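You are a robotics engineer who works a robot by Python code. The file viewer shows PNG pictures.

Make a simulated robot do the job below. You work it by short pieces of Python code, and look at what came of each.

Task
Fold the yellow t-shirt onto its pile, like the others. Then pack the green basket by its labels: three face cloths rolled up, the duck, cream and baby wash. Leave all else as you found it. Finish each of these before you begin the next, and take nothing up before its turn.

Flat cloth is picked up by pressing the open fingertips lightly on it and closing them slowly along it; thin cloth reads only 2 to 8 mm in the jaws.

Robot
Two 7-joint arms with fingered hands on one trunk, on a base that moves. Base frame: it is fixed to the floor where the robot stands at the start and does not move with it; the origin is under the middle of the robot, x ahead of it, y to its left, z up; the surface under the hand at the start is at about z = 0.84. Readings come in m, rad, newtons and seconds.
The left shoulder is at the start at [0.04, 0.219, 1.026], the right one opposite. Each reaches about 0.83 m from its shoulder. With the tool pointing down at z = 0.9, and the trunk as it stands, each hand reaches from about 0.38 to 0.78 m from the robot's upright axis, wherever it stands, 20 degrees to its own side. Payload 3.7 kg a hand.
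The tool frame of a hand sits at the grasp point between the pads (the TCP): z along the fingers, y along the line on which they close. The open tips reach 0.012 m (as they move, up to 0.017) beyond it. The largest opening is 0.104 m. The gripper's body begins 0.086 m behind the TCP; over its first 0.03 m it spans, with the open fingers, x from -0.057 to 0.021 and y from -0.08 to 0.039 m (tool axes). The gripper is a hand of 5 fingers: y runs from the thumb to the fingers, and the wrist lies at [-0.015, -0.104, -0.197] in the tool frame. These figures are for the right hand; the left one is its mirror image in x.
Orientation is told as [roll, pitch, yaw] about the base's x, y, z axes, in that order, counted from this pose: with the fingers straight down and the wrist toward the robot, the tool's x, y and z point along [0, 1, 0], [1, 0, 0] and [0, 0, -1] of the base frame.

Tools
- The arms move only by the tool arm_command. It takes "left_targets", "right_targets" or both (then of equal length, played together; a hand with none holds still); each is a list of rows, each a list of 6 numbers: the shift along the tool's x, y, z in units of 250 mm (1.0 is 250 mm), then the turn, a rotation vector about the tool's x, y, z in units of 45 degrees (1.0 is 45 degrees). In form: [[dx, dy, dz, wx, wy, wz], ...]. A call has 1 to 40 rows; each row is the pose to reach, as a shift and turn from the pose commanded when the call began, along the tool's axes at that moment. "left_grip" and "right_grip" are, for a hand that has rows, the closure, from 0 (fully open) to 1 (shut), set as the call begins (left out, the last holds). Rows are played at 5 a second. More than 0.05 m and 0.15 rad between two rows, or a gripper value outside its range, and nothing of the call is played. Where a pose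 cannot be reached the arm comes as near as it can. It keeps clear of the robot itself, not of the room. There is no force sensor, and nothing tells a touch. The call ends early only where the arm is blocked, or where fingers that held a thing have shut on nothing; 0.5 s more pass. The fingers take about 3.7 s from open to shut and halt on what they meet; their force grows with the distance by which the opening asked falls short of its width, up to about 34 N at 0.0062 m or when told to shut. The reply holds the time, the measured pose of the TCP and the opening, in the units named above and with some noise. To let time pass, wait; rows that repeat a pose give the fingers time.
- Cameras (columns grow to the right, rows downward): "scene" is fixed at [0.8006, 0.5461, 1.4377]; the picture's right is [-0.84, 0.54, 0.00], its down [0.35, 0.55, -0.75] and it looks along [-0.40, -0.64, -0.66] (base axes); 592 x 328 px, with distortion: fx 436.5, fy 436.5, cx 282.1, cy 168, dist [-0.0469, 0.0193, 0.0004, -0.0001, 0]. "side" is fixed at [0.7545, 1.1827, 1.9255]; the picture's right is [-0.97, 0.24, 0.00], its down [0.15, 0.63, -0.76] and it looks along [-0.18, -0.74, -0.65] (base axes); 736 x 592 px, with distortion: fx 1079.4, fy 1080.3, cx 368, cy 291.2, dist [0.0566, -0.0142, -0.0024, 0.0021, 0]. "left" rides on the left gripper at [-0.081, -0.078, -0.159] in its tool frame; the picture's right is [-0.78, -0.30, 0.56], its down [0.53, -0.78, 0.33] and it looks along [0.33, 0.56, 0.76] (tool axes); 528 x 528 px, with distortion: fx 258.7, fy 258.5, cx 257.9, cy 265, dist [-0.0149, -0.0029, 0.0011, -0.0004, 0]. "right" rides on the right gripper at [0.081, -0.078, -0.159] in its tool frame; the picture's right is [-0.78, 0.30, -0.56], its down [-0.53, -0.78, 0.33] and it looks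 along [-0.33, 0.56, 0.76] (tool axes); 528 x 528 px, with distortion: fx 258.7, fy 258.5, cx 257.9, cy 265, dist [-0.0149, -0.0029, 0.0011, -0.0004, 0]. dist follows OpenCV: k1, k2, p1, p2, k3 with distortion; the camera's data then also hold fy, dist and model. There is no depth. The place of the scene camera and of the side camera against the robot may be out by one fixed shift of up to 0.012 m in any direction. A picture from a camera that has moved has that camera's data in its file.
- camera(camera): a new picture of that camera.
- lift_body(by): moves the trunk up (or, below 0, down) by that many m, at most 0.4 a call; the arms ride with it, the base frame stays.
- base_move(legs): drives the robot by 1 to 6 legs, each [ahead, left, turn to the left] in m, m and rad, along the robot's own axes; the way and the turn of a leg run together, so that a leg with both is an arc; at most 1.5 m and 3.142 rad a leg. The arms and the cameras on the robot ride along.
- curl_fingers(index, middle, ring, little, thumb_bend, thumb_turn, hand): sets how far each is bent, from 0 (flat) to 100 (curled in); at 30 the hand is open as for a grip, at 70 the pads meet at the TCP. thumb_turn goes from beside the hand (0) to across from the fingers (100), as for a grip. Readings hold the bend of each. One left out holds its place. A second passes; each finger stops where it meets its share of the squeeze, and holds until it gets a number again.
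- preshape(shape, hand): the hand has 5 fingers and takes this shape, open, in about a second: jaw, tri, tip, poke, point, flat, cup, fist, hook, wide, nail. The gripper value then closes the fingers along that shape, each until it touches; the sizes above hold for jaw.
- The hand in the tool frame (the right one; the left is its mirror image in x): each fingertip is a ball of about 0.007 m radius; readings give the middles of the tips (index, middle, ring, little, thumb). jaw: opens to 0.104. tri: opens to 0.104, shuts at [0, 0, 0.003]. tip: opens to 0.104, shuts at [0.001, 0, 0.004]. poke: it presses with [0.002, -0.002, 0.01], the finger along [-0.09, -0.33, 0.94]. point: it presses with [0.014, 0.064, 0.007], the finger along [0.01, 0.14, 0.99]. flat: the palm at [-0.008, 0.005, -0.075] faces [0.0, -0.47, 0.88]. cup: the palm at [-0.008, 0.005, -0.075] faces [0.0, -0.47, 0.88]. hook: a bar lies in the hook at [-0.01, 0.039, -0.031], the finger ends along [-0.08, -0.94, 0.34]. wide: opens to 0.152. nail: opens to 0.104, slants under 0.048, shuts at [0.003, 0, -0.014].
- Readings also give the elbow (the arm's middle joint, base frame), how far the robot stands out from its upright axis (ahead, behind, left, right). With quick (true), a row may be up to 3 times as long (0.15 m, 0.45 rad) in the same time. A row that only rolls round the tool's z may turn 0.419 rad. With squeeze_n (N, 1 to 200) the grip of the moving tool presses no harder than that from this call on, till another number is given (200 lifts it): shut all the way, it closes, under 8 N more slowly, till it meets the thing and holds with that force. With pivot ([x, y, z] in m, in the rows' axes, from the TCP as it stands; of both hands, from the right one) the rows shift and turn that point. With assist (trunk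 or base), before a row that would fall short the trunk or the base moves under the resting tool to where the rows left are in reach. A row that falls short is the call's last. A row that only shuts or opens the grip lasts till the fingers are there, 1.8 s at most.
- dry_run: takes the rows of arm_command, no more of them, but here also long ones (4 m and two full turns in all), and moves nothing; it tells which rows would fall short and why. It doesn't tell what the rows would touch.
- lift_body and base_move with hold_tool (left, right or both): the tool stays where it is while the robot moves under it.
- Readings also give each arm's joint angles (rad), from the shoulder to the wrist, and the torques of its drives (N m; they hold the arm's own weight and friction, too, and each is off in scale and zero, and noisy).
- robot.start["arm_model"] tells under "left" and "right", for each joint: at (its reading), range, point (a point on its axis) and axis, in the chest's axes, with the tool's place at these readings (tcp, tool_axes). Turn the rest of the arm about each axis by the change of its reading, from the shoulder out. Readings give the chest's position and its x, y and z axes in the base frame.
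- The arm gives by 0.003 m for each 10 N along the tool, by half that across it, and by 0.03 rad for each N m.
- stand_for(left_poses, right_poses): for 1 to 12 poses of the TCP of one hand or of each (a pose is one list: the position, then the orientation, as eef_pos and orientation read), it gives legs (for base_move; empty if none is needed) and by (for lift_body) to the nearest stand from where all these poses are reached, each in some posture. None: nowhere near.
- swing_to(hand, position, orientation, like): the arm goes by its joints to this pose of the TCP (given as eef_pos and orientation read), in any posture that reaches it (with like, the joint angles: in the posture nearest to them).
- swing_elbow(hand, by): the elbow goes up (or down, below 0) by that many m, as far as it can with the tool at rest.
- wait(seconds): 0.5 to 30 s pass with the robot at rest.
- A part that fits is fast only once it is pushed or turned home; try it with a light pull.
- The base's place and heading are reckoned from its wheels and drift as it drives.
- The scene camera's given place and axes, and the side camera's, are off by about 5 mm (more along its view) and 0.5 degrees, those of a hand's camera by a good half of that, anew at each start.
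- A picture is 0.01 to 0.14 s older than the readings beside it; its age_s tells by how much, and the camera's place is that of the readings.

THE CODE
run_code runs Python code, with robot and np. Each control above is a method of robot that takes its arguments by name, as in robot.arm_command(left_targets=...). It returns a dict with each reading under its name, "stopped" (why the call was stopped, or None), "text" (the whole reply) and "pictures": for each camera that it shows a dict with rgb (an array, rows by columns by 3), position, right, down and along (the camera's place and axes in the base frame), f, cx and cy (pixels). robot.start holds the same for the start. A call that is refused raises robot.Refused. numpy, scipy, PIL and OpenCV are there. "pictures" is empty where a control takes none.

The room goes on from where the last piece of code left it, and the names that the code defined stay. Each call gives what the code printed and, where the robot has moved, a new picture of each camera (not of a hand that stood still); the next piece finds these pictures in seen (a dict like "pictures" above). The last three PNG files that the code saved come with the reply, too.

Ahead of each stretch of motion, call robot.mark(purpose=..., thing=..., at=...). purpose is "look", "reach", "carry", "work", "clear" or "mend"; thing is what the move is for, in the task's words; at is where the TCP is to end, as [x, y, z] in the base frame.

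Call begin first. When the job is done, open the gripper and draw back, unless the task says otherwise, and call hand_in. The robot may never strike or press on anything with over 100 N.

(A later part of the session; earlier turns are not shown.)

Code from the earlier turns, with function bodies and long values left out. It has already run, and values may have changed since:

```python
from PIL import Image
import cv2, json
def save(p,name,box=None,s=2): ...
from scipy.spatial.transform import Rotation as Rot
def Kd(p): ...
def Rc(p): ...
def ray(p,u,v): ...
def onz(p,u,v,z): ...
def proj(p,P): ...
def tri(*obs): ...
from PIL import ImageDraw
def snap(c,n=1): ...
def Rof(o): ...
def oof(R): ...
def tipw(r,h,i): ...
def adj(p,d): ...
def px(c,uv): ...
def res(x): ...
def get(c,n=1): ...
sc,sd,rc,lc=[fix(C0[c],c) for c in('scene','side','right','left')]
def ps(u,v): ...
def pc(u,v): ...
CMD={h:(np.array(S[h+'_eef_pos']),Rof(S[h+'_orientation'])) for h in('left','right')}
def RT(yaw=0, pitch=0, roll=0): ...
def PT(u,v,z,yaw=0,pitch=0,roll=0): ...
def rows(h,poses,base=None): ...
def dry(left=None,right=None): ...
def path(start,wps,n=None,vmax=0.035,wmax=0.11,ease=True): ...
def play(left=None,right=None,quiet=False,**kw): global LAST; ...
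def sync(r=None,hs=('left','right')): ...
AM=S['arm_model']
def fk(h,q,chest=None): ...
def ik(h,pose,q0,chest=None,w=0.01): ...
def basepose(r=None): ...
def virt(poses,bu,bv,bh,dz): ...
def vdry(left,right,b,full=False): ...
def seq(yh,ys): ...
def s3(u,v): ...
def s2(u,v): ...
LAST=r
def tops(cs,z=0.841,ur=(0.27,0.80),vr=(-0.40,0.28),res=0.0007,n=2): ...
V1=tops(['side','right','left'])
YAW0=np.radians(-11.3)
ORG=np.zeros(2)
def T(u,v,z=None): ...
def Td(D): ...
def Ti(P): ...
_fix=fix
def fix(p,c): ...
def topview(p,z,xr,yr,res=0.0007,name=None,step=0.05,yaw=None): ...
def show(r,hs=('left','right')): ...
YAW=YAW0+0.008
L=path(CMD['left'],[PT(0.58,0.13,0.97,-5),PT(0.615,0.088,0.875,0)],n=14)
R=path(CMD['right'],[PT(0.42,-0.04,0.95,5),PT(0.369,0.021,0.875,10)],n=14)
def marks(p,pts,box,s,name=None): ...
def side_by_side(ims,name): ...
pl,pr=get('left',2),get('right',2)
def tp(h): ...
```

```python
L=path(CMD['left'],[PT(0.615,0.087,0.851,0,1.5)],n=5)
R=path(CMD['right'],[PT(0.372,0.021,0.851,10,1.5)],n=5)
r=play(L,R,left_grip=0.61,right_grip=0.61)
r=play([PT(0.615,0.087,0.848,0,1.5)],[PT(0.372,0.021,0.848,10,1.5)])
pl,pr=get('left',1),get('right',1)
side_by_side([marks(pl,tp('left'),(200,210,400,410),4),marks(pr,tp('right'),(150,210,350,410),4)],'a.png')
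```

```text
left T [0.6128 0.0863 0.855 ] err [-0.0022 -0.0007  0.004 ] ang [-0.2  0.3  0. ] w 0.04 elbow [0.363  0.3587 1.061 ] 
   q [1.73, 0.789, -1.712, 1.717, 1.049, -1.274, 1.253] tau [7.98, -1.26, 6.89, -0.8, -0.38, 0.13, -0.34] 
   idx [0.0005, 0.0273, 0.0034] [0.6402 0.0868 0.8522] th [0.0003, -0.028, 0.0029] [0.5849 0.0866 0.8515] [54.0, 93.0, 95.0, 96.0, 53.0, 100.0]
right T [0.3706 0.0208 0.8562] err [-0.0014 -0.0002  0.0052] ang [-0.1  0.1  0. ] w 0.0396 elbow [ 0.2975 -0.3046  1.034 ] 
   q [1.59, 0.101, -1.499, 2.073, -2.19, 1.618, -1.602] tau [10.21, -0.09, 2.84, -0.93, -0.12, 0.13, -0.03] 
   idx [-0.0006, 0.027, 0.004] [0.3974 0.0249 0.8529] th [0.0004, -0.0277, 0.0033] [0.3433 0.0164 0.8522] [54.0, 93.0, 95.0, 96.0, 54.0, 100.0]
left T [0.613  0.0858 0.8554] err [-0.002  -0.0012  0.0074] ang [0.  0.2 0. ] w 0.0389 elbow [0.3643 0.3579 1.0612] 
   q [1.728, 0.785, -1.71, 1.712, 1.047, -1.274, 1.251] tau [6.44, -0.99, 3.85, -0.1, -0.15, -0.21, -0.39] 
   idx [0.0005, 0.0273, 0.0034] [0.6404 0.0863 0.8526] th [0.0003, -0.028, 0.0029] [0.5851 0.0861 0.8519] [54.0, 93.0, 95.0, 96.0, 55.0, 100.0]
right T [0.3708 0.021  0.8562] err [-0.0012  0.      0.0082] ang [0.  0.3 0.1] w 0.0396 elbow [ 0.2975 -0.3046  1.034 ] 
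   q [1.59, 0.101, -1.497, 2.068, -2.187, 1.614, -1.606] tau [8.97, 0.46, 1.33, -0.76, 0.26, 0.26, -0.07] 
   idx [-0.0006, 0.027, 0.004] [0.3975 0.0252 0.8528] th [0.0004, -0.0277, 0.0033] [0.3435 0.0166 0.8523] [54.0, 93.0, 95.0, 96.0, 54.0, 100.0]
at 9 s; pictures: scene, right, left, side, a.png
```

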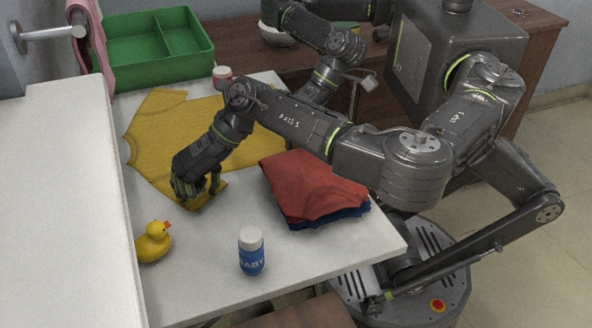

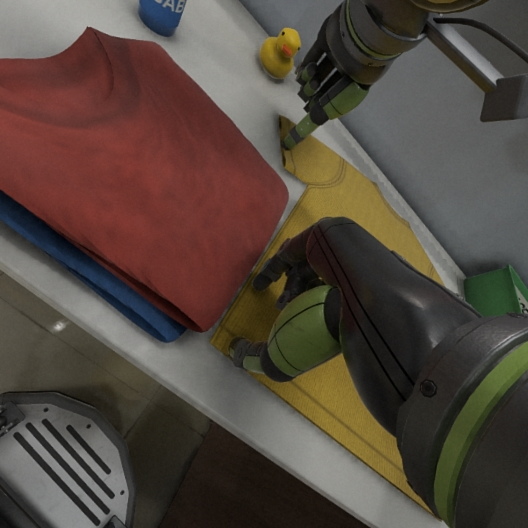

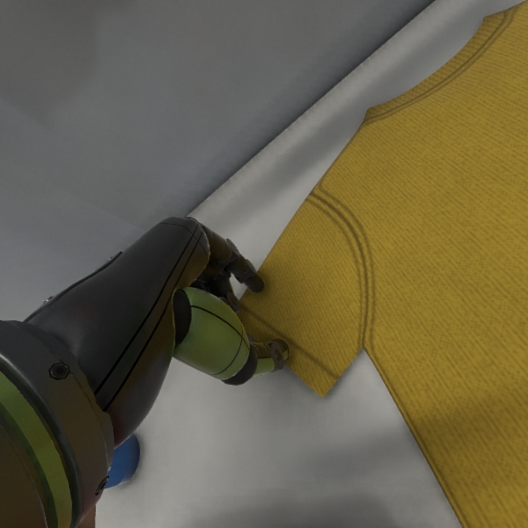

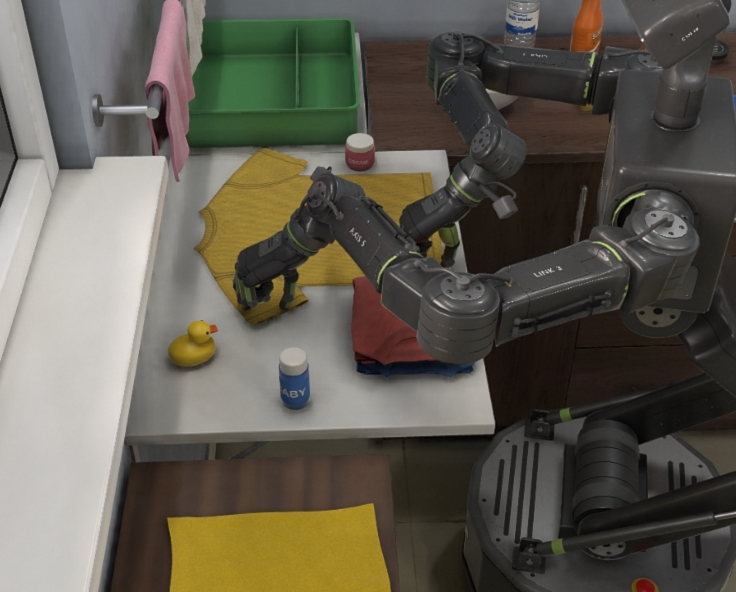

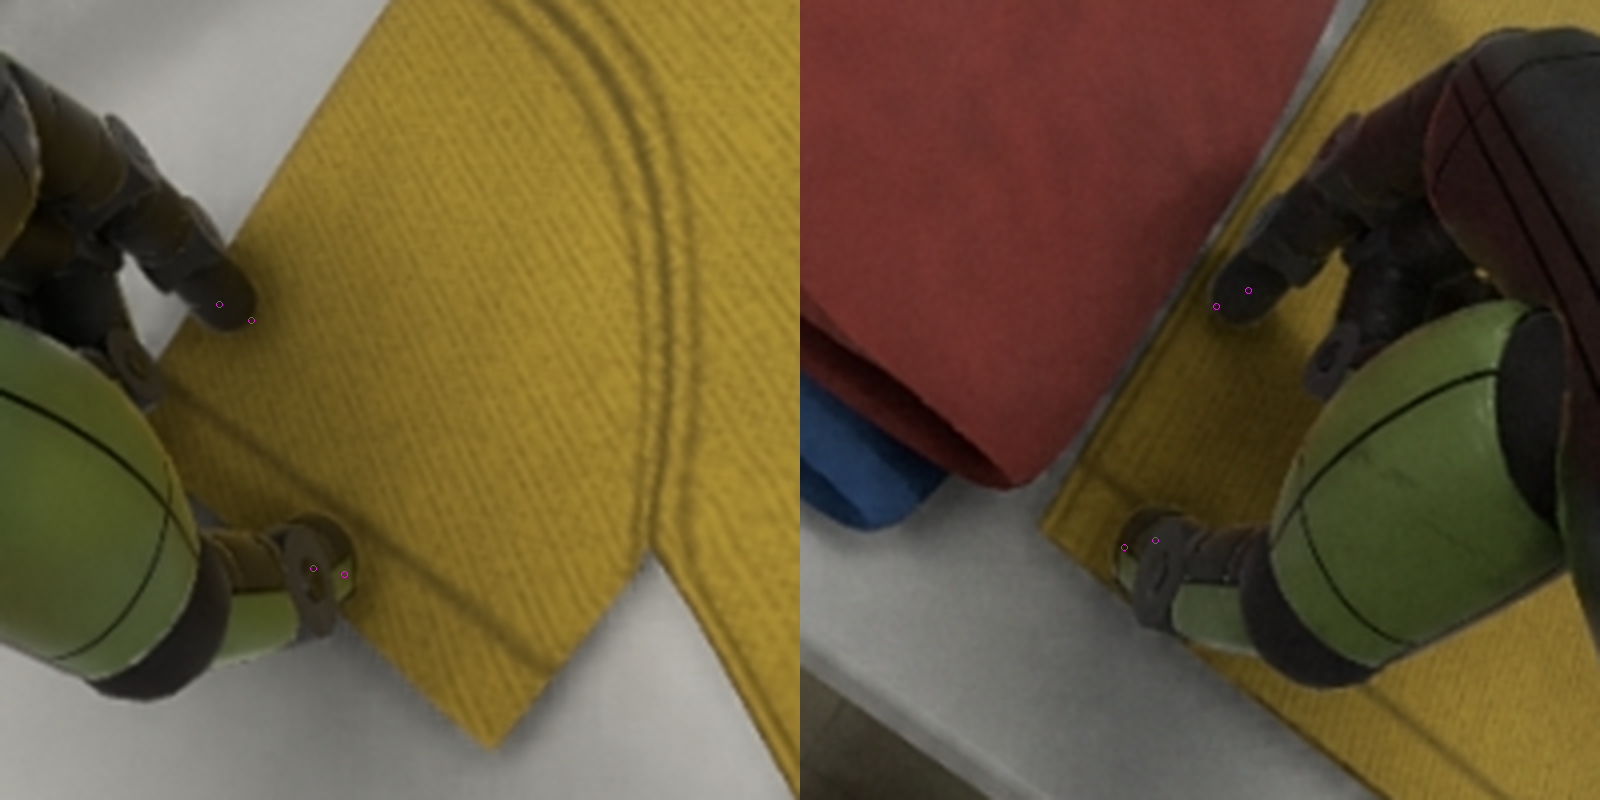

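```python
robot.mark(purpose='work',thing='yellow t-shirt, pinch left side',at=list(T(0.39,0.024,0.855)))
zl,zr=0.8515,0.852
L=[PT(0.615-0.005*min(1,(i+1)/7),0.087,zl,0,1.5) for i in range(9)]
R=[PT(0.372+0.017*min(1,(i+1)/7),0.021+0.003*min(1,(i+1)/7),zr,10,1.5) for i in range(9)]
r=play(L,R,left_grip=1.0,right_grip=1.0)
def hands(name='a.png',box=((170,190,410,430),(120,190,360,430)),s=3.3):
    global pl,pr
    pl,pr=get('left',1),get('right',1)
    side_by_side([marks(pl,[],box[0],s),marks(pr,[],box[1],s)],name)
hands()
```

```text
left T [0.6087 0.0864 0.8549] err [-0.0013 -0.0006  0.0034] ang [0.1 0.1 0. ] w 0.0 elbow [0.3629 0.3596 1.061 ] 
   q [1.73, 0.792, -1.709, 1.738, 1.04, -1.288, 1.265] tau [7.81, 0.08, 6.56, -0.42, -0.77, 0.12, -0.26] 
   idx [-0.0007, 0.0046, 0.0038] [0.6134 0.0857 0.8512] th [-0.0001, -0.0092, 0.0031] [0.5996 0.0863 0.8516] [68.0, 96.0, 98.0, 99.0, 69.0, 100.0]
right T [0.388  0.0238 0.856 ] err [-0.001  -0.0002  0.004 ] ang [-0.1  0.   0.2] w 0.0 elbow [ 0.2973 -0.3036  1.0339] 
   q [1.592, 0.098, -1.503, 2.012, -2.194, 1.581, -1.648] tau [10.59, 1.12, 3.84, -0.69, -0.64, 0.13, 0.1] 
   idx [0.002, 0.0013, 0.0042] [0.3891 0.026  0.8518] th [0.0001, -0.0117, 0.0034] [0.3766 0.0219 0.8523] [70.0, 96.0, 98.0, 98.0, 67.0, 100.0]
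at 12 s; pictures: scene, right, left, side, a.png
```

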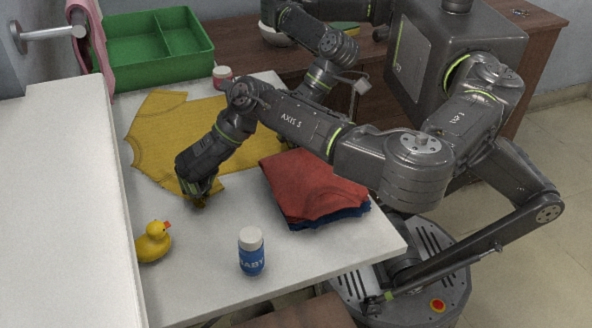

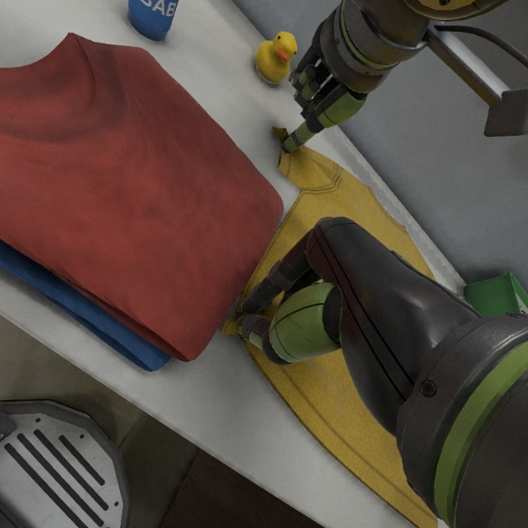

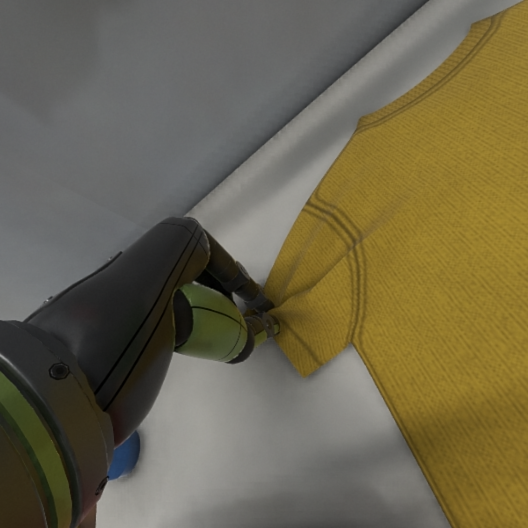

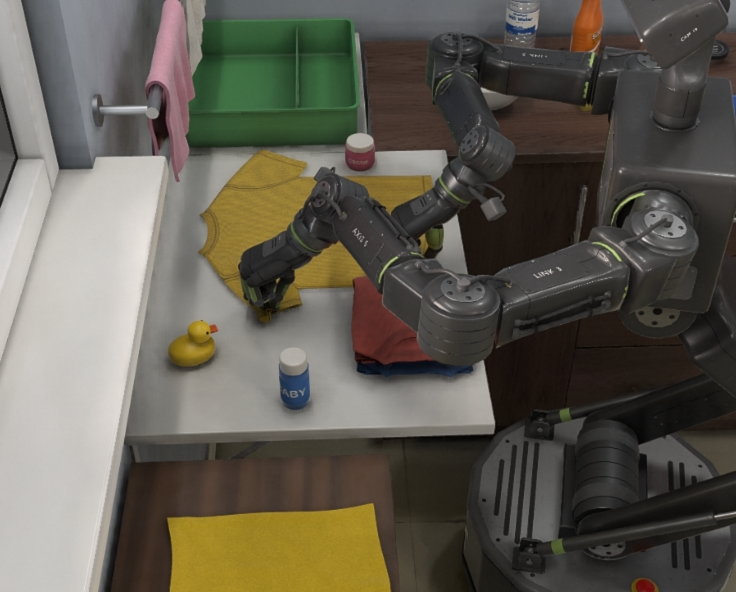

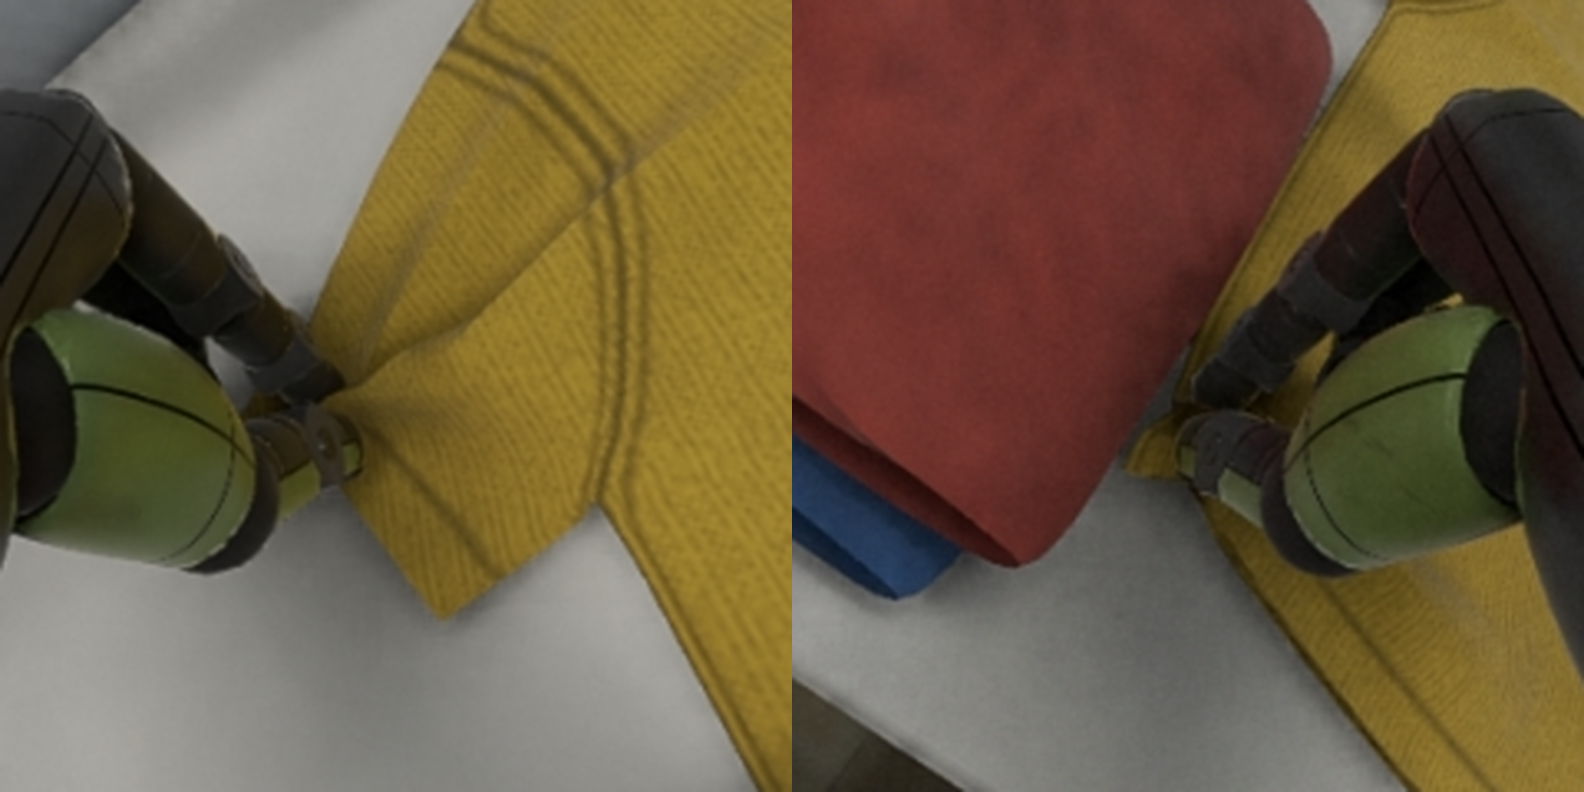

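```python
def arc(u,v0,vf,s,z0=0.855,z1=0.864,k=0.85):
    d=v0-vf; a=np.pi*s
    v=vf+d*(0.5*np.cos(a)+0.5*(1-2*s))
    h=abs(d)*k*(0.6*np.sin(a)+0.4*(1-abs(1-2*s)))
    return u,v,z0+(z1-z0)*s+h
robot.mark(purpose='work',thing='yellow t-shirt, fold left side in',at=list(T(0.61,-0.141,0.864)))
ss=np.linspace(0,0.5,9)[1:]
L=[PT(*arc(0.610,0.087,-0.027,s),0,1.5) for s in ss]
R=[PT(*arc(0.389,0.024,-0.027,s),10,1.5) for s in ss]
r=play(L,R)
hands(box=((100,130,460,490),(70,130,430,490)),s=2.2)
```

```text
left T [ 0.6087 -0.0283  0.9577] err [-0.0013 -0.0013  0.0013] ang [ 0.3  0.1 -0. ] w 0.0 elbow [0.3888 0.2558 1.1129] 
   q [1.873, 0.436, -1.606, 1.457, 1.197, -1.477, 1.243] tau [10.28, 0.56, 7.46, -1.08, -0.9, 0.26, -0.26] 
   idx [-0.0006, 0.0053, 0.0047] [ 0.6141 -0.0289  0.9531] th [0.0003, -0.0078, 0.0031] [ 0.601  -0.028   0.9544] [68.0, 100.0, 100.0, 100.0, 70.0, 100.0]
right T [ 0.3881 -0.0282  0.9043] err [-0.0009 -0.0012  0.0015] ang [-0.2  0.   0.1] w 0.0 elbow [ 0.2783 -0.353   1.0601] 
   q [1.669, 0.262, -1.395, 2.098, -2.058, 1.6, -1.74] tau [12.35, 0.06, 5.65, -1.49, -0.74, -0.03, 0.09] 
   idx [0.002, 0.0013, 0.0042] [ 0.3892 -0.026   0.9001] th [0.0001, -0.0117, 0.0034] [ 0.3767 -0.0302  0.9006] [70.0, 100.0, 100.0, 100.0, 67.0, 100.0]
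at 15 s; pictures: scene, right, left, side, a.png
```

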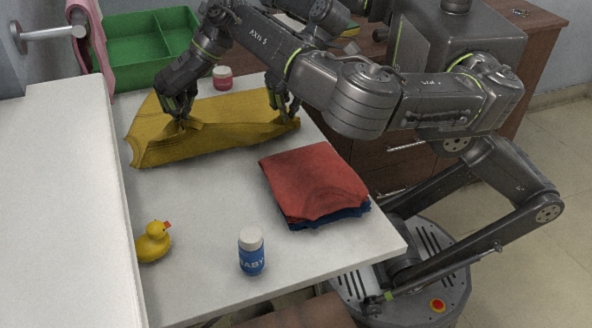

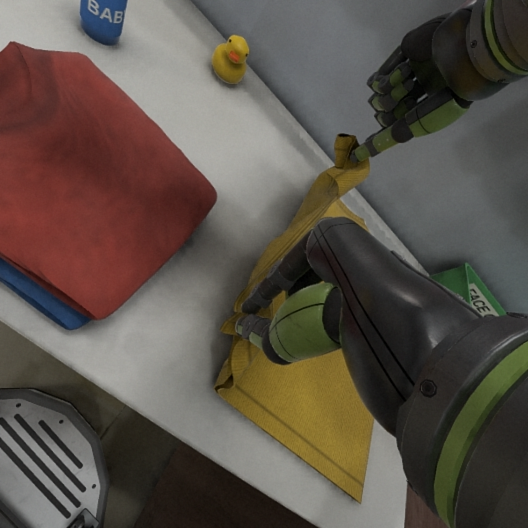

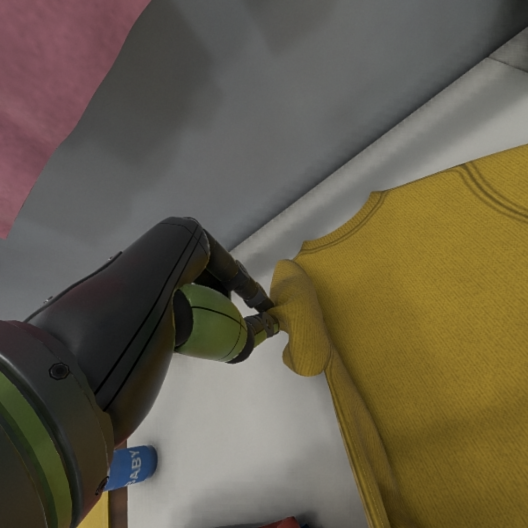

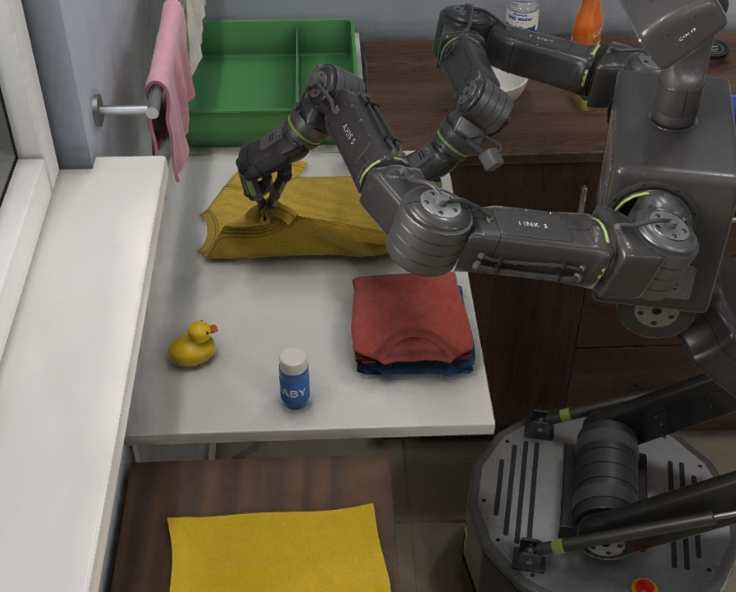

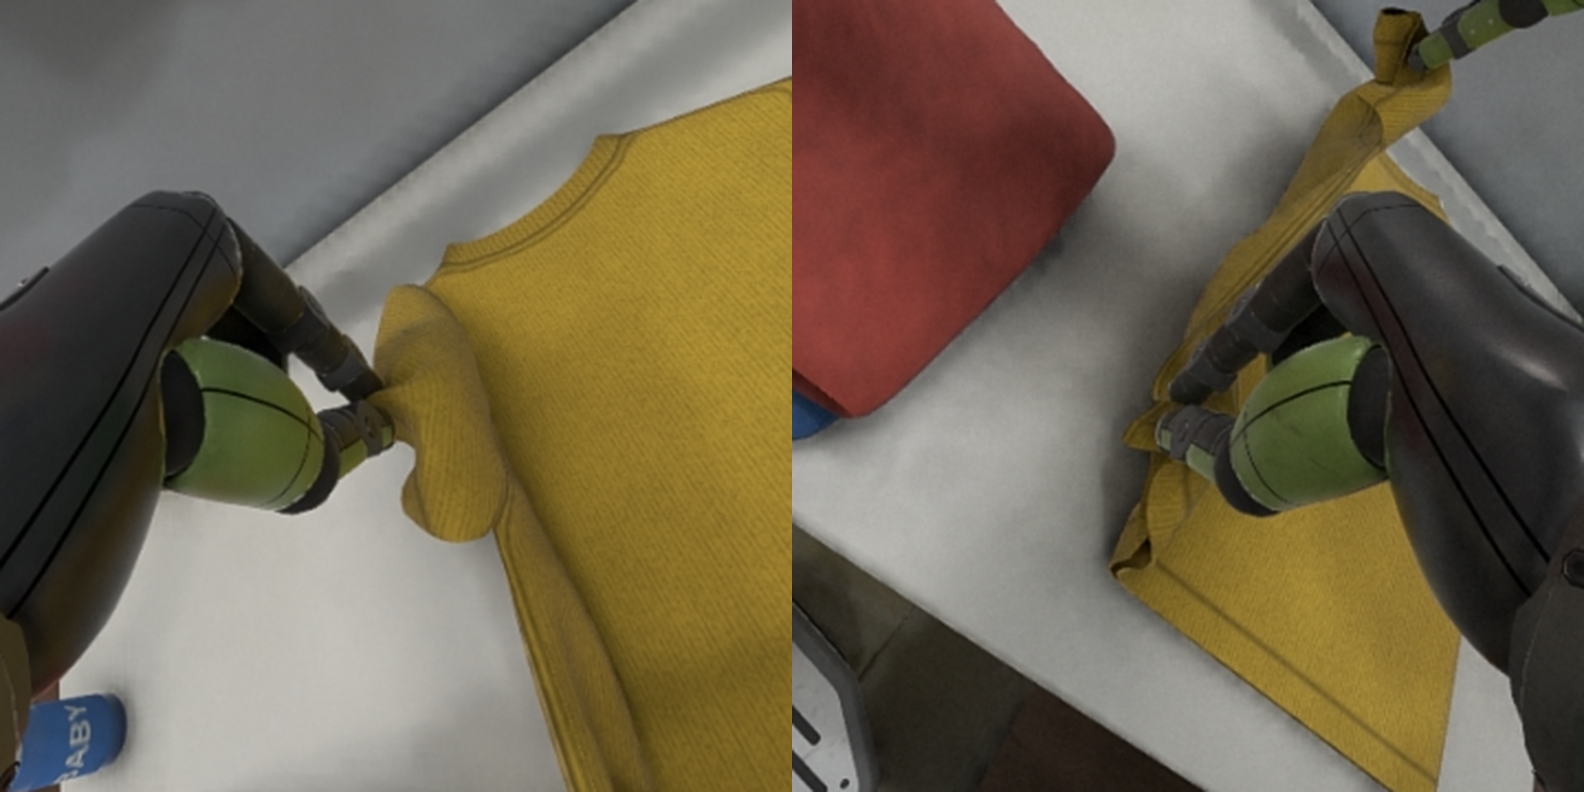

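```python
def RW(yaw,pitch,rollw):
    # as RT, then leaned about the table's u axis (rollw>0: wrist to the right)
    ax=np.r_[np.cos(YAW),np.sin(YAW),0]
    return Rot.from_rotvec(ax*np.radians(rollw)).as_matrix()@RT(yaw,pitch,0)
n=10
ss=np.linspace(0.5,1,n+1)[1:]; ww=np.linspace(0,1,n+1)[1:]
L=[(T(*arc(0.610,0.087,-0.027,s,z1=0.868)),RW(0,1.5,20*w)) for s,w in zip(ss,ww)]
R=[(T(*arc(0.389-0.004*w,0.024,-0.027,s,z1=0.868)),RW(10,1.5,48*w)) for s,w in zip(ss,ww)]
t=robot.dry_run(left_targets=rows('left',L),right_targets=rows('right',R))['text'];print(t)
if t.startswith('every'):
    r=play(L,R)
    hands(box=((100,130,460,490),(70,130,430,490)),s=2.2)
    V=tops(['side'])
```

```text
every row is in reach
left fingertips at the last pose, as now bent (base frame): [[0.577, -0.254, 0.864], [0.565, -0.264, 0.927], [0.566, -0.252, 0.939], [0.566, -0.242, 0.947], [0.563, -0.251, 0.866]]
right fingertips at the last pose, as now bent (base frame): [[0.365, -0.145, 0.868], [0.351, -0.198, 0.901], [0.348, -0.214, 0.894], [0.346, -0.225, 0.888], [0.351, -0.146, 0.865]]
left T [ 0.6086 -0.1418  0.8689] err [-0.0014 -0.0008  0.0009] ang [ 0.2 -0.1  0.1] w 0.0 elbow [0.3748 0.074  1.0599] 
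   q [1.689, -0.143, -1.682, 0.85, 0.997, -1.587, 1.087] tau [11.88, 1.7, 5.09, -0.66, -1.09, 0.04, -0.23] 
   idx [-0.0005, 0.0071, 0.0043] [ 0.6159 -0.1409  0.8649] th [-0.0003, -0.007, 0.0018] [ 0.6017 -0.1415  0.8669] [67.0, 100.0, 100.0, 100.0, 70.0, 100.0]
right T [ 0.3837 -0.0803  0.8699] err [-0.0013 -0.0023  0.0019] ang [ 0.2 -0.2 -0.2] w 0.0 elbow [ 0.1248 -0.4923  0.926 ] 
   q [1.052, 0.883, -1.182, 2.285, -2.225, 0.698, -1.756] tau [10.06, 2.51, 5.11, 1.53, -0.24, -0.84, 0.03] 
   idx [0.002, 0.0013, 0.0042] [ 0.3848 -0.0757  0.8688] th [0.0002, -0.0114, 0.0026] [ 0.3726 -0.0792  0.8666] [70.0, 100.0, 100.0, 100.0, 67.0, 100.0]
at 18 s; pictures: scene, right, left, side, a.png, top_side.png
```

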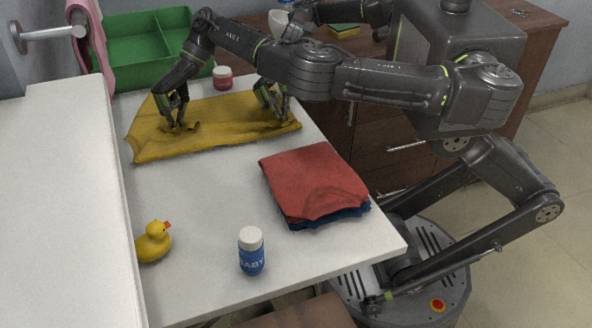

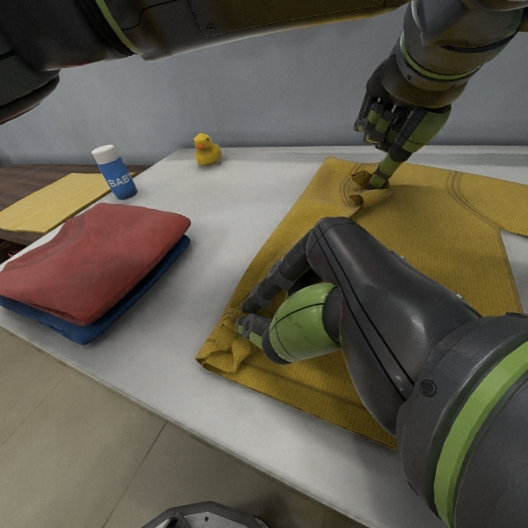

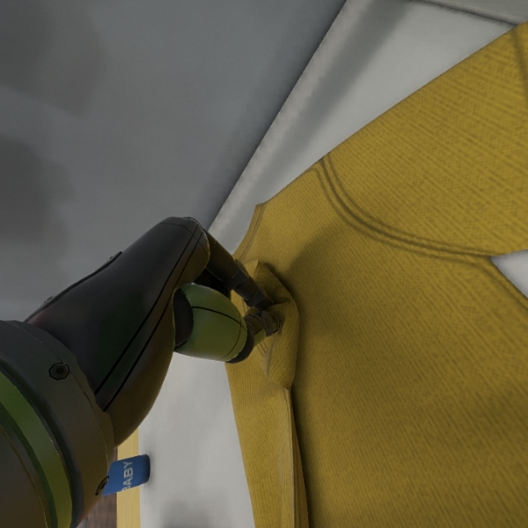

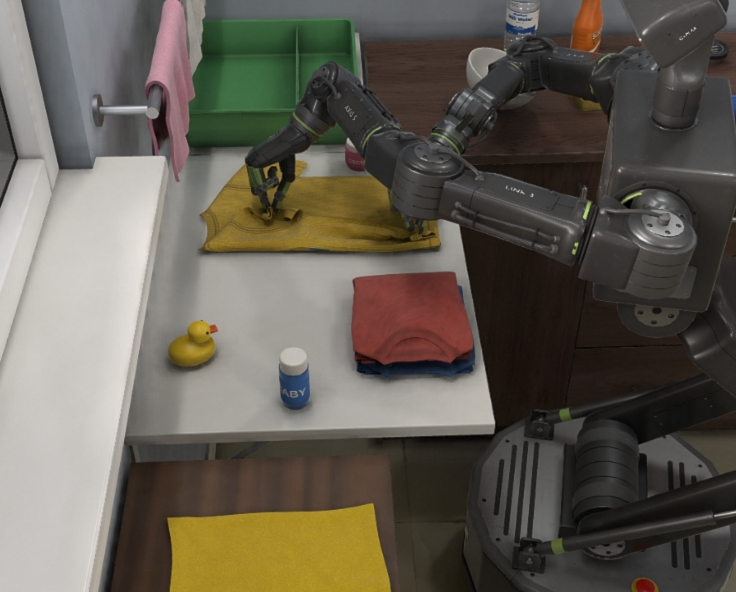

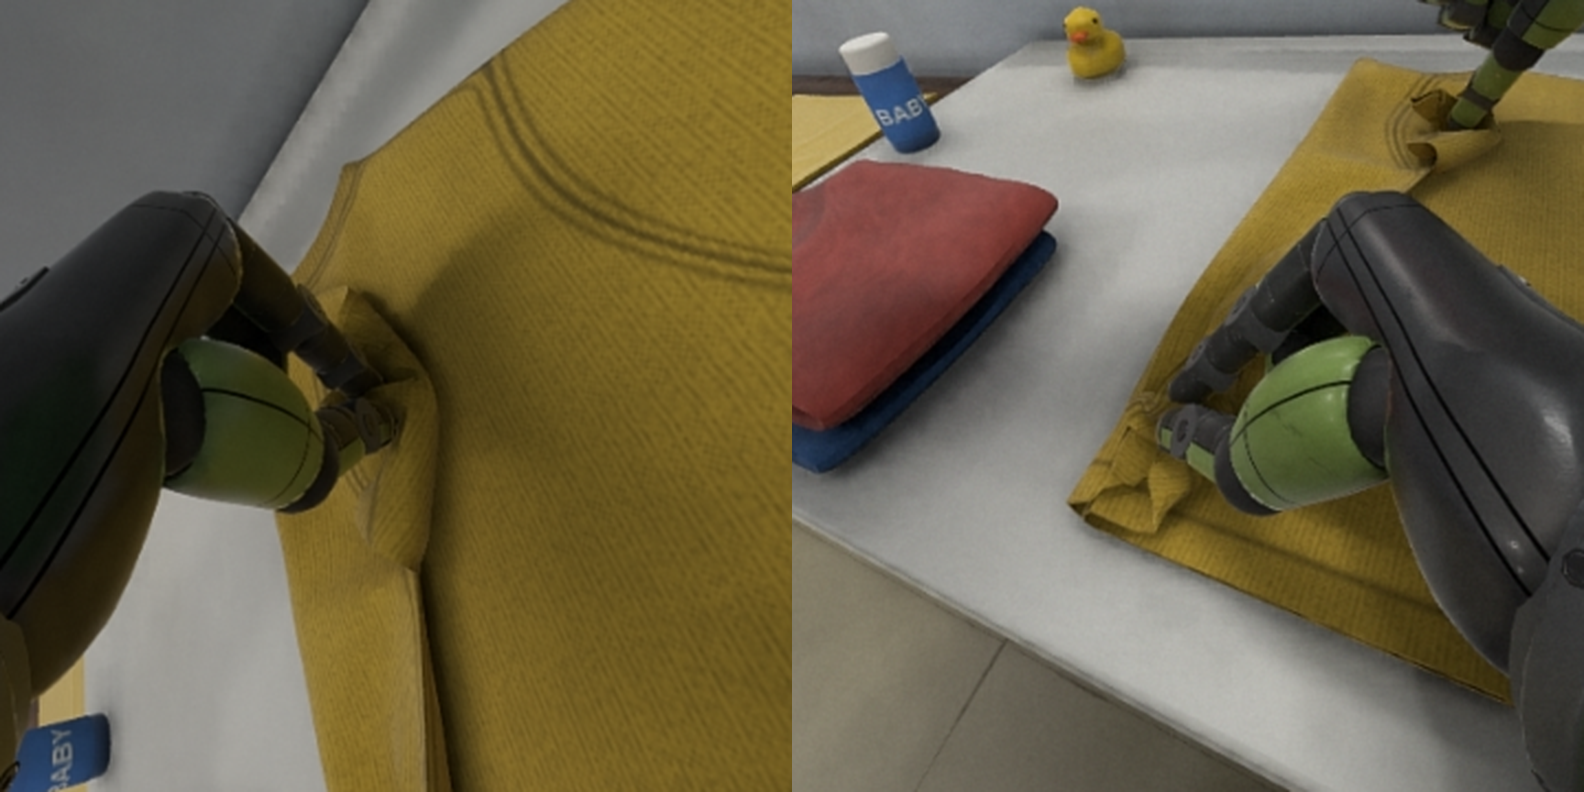

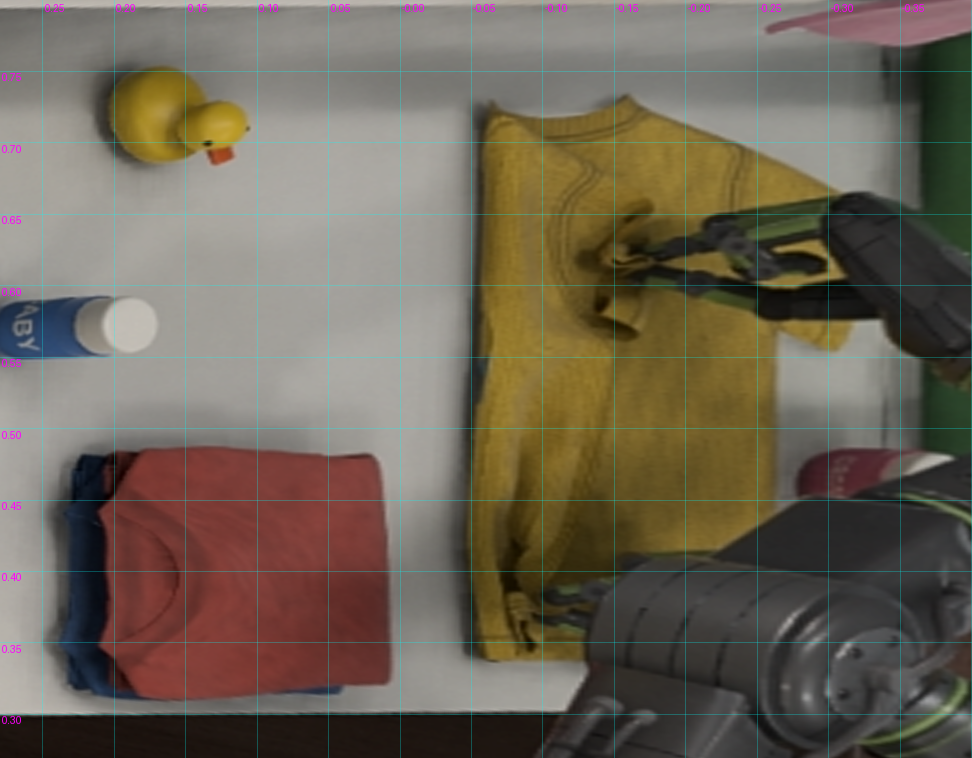

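```python
sd1=get('side',3); sc1=get('scene',3)
box=(430,10,610,130)
side_by_side([marks(V1['side'],[],box,4.4),marks(sd1,[],box,4.4)],'a.png')
box=(230,0,380,70)
side_by_side([marks(sc,[],box,5.3),marks(sc1,[],box,5.3)],'b.png')
q=LAST['right_joint angles']; print(Ti(fk('right',q)[2]))
```

```text
[[ 0.0054 -0.1584  1.0251]
 [-0.0098 -0.2252  1.0249]
 [ 0.0252 -0.3085  0.9949]
 [ 0.125  -0.4948  0.924 ]
 [ 0.1851 -0.4213  0.9366]
 [ 0.2754 -0.248   0.9743]
 [ 0.3094 -0.212   0.9502]]
at 18 s; pictures: a.png, b.png
```

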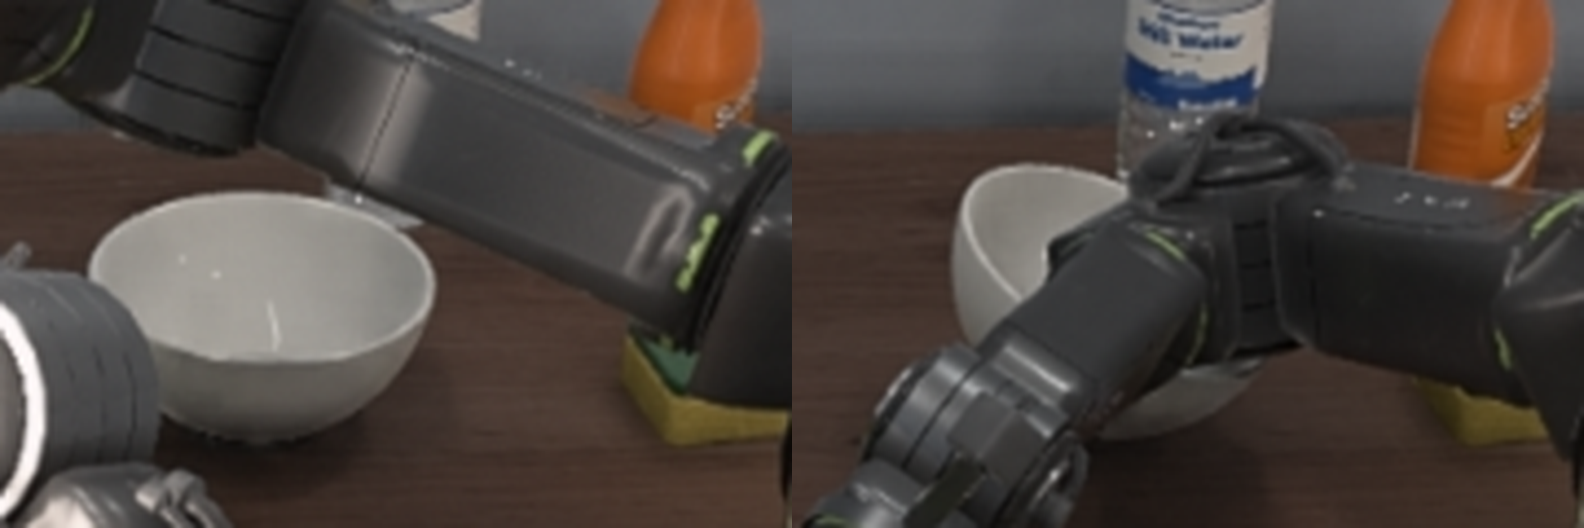

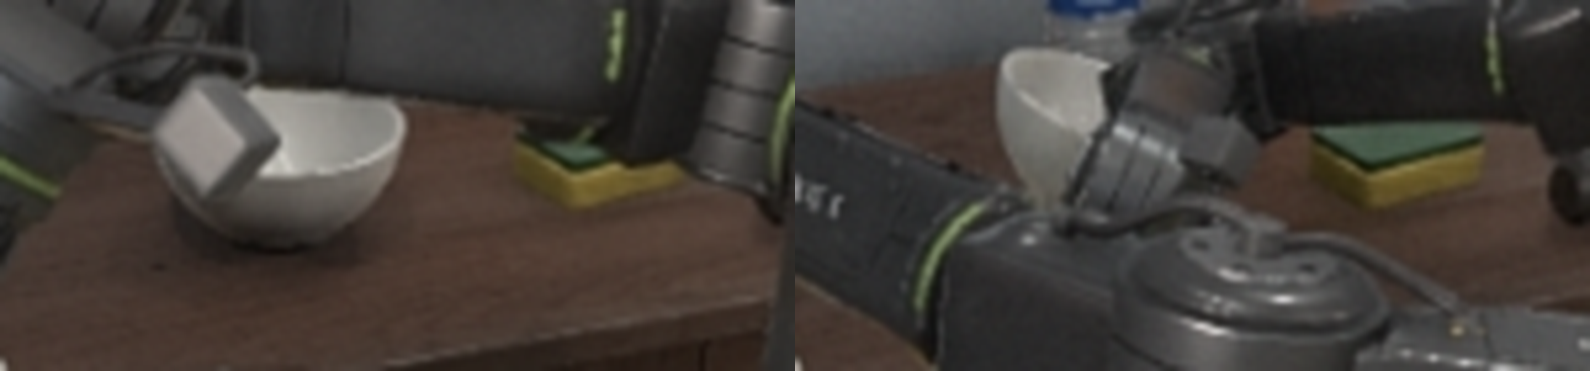

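```python
robot.mark(purpose='mend',thing='right elbow off the bowl',at=list(CMD['right'][0]))
for by in (0.02,0.025):
    r=robot.swing_elbow(hand='right',by=by); LAST=r; show(r,['right'])
sd2=get('side',1)
box=(430,10,610,130)
side_by_side([marks(V1['side'],[],box,4.4),marks(sd2,[],box,4.4)],'a.png')
```

```text
right T [ 0.3839 -0.08    0.8702] err [-0.0011 -0.002   0.0022] ang [ 0.2 -0.2 -0.2] w 0.0 elbow [ 0.1288 -0.4969  0.9439] 
   q [1.147, 0.904, -1.288, 2.286, -2.253, 0.648, -1.688] tau [9.11, 2.62, 5.05, 1.42, -0.18, -0.9, -0.01] 
   idx [0.002, 0.0013, 0.0042] [ 0.385  -0.0754  0.8691] th [0.0002, -0.0114, 0.0026] [ 0.3727 -0.079   0.8669] [70.0, 100.0, 100.0, 100.0, 67.0, 100.0]
right T [ 0.384  -0.0798  0.8698] err [-0.001  -0.0018  0.0018] ang [ 0.3 -0.3 -0.2] w 0.0 elbow [ 0.1327 -0.502   0.9721] 
   q [1.297, 0.922, -1.464, 2.285, -2.318, 0.565, -1.569] tau [9.75, 2.11, 5.31, 1.12, -0.22, -0.74, 0.01] 
   idx [0.002, 0.0013, 0.0042] [ 0.385  -0.0752  0.8687] th [0.0002, -0.0114, 0.0026] [ 0.3728 -0.0788  0.8665] [70.0, 100.0, 100.0, 100.0, 67.0, 100.0]
at 19 s; pictures: scene, side, a.png
```

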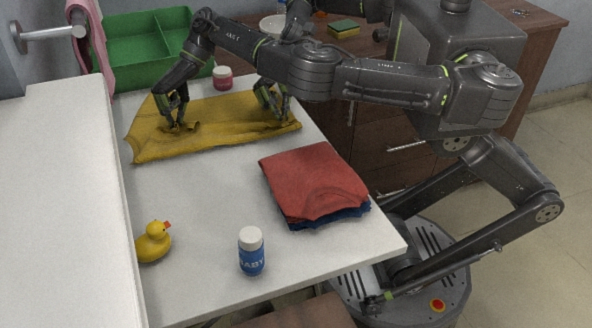

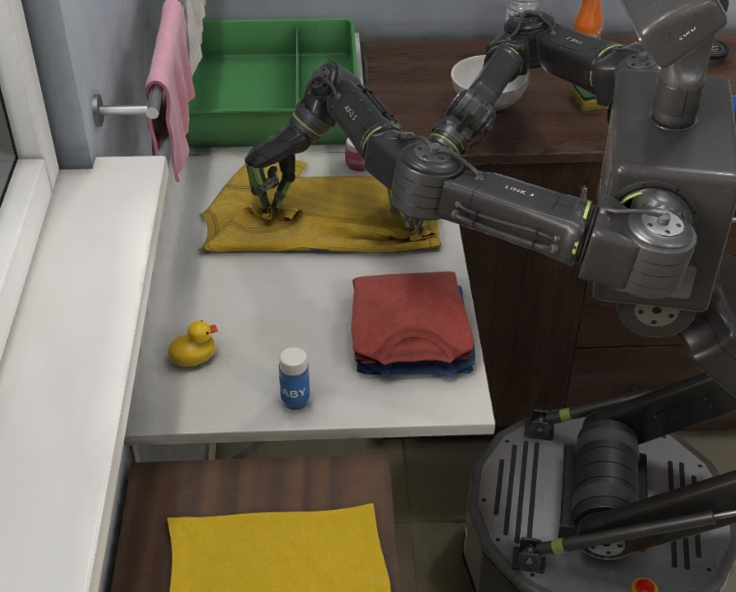

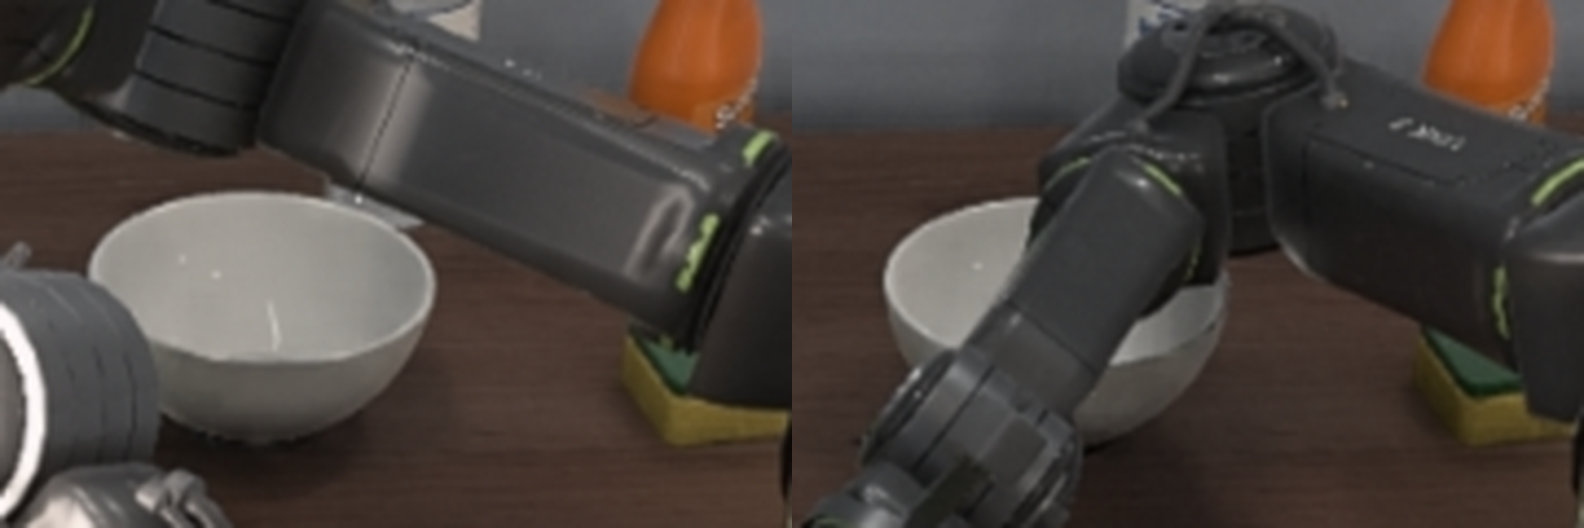

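```python
def track(h,poses,q0,chest=None,sub=2):
    lo,hi=np.array(AM[h]['range']).T; q=np.array(q0,float); out=[]
    for pose in poses:
        for it in range(12):
            p,Q,pts,ax=fk(h,q,chest)
            e=np.r_[pose[0]-p,Rot.from_matrix(pose[1]@Q.T).as_rotvec()]
            if np.linalg.norm(e)<1e-4: break
            J=np.vstack([np.cross(ax,p-pts).T,ax.T])
            dq=J.T@np.linalg.solve(J@J.T+1e-5*np.eye(6),e)
            dq*=min(1,0.15/np.abs(dq).max()); q=np.clip(q+dq,lo,hi)
        out.append((q.copy(),fk(h,q,chest)[2],np.linalg.norm(e[:3])))
    return out
o=track('right',R,[1.669,0.262,-1.395,2.098,-2.058,1.6,-1.74]); print(o[-1][0].round(2),Ti(o[-1][1][3]),'actual 1.052 .883 -1.182 2.285 -2.225 .698 -1.756; .125 -.492 .926')
o=track('left',L,[1.873,0.436,-1.606,1.457,1.197,-1.477,1.243]); print(o[-1][0].round(2),Ti(o[-1][1][3]),'actual 1.689 -.143 -1.682 .85 .997 -1.587 1.087; .375 .074 1.06')
pr=get('right',2); pl=get('left',2)
side_by_side([marks(pr,[],(180,270,320,410),5.7),marks(get('scene',2),[],(215,70,315,170),8)],'a.png')
```

```text
[ 1.08  0.87 -1.22  2.27 -2.23  0.69 -1.75] [ 0.13   -0.4934  0.9276] actual 1.052 .883 -1.182 2.285 -2.225 .698 -1.756; .125 -.492 .926
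[ 1.73 -0.15 -1.79  0.85  1.11 -1.53  1.11] [0.3728 0.0704 1.0721] actual 1.689 -.143 -1.682 .85 .997 -1.587 1.087; .375 .074 1.06
at 19 s; pictures: a.png
```

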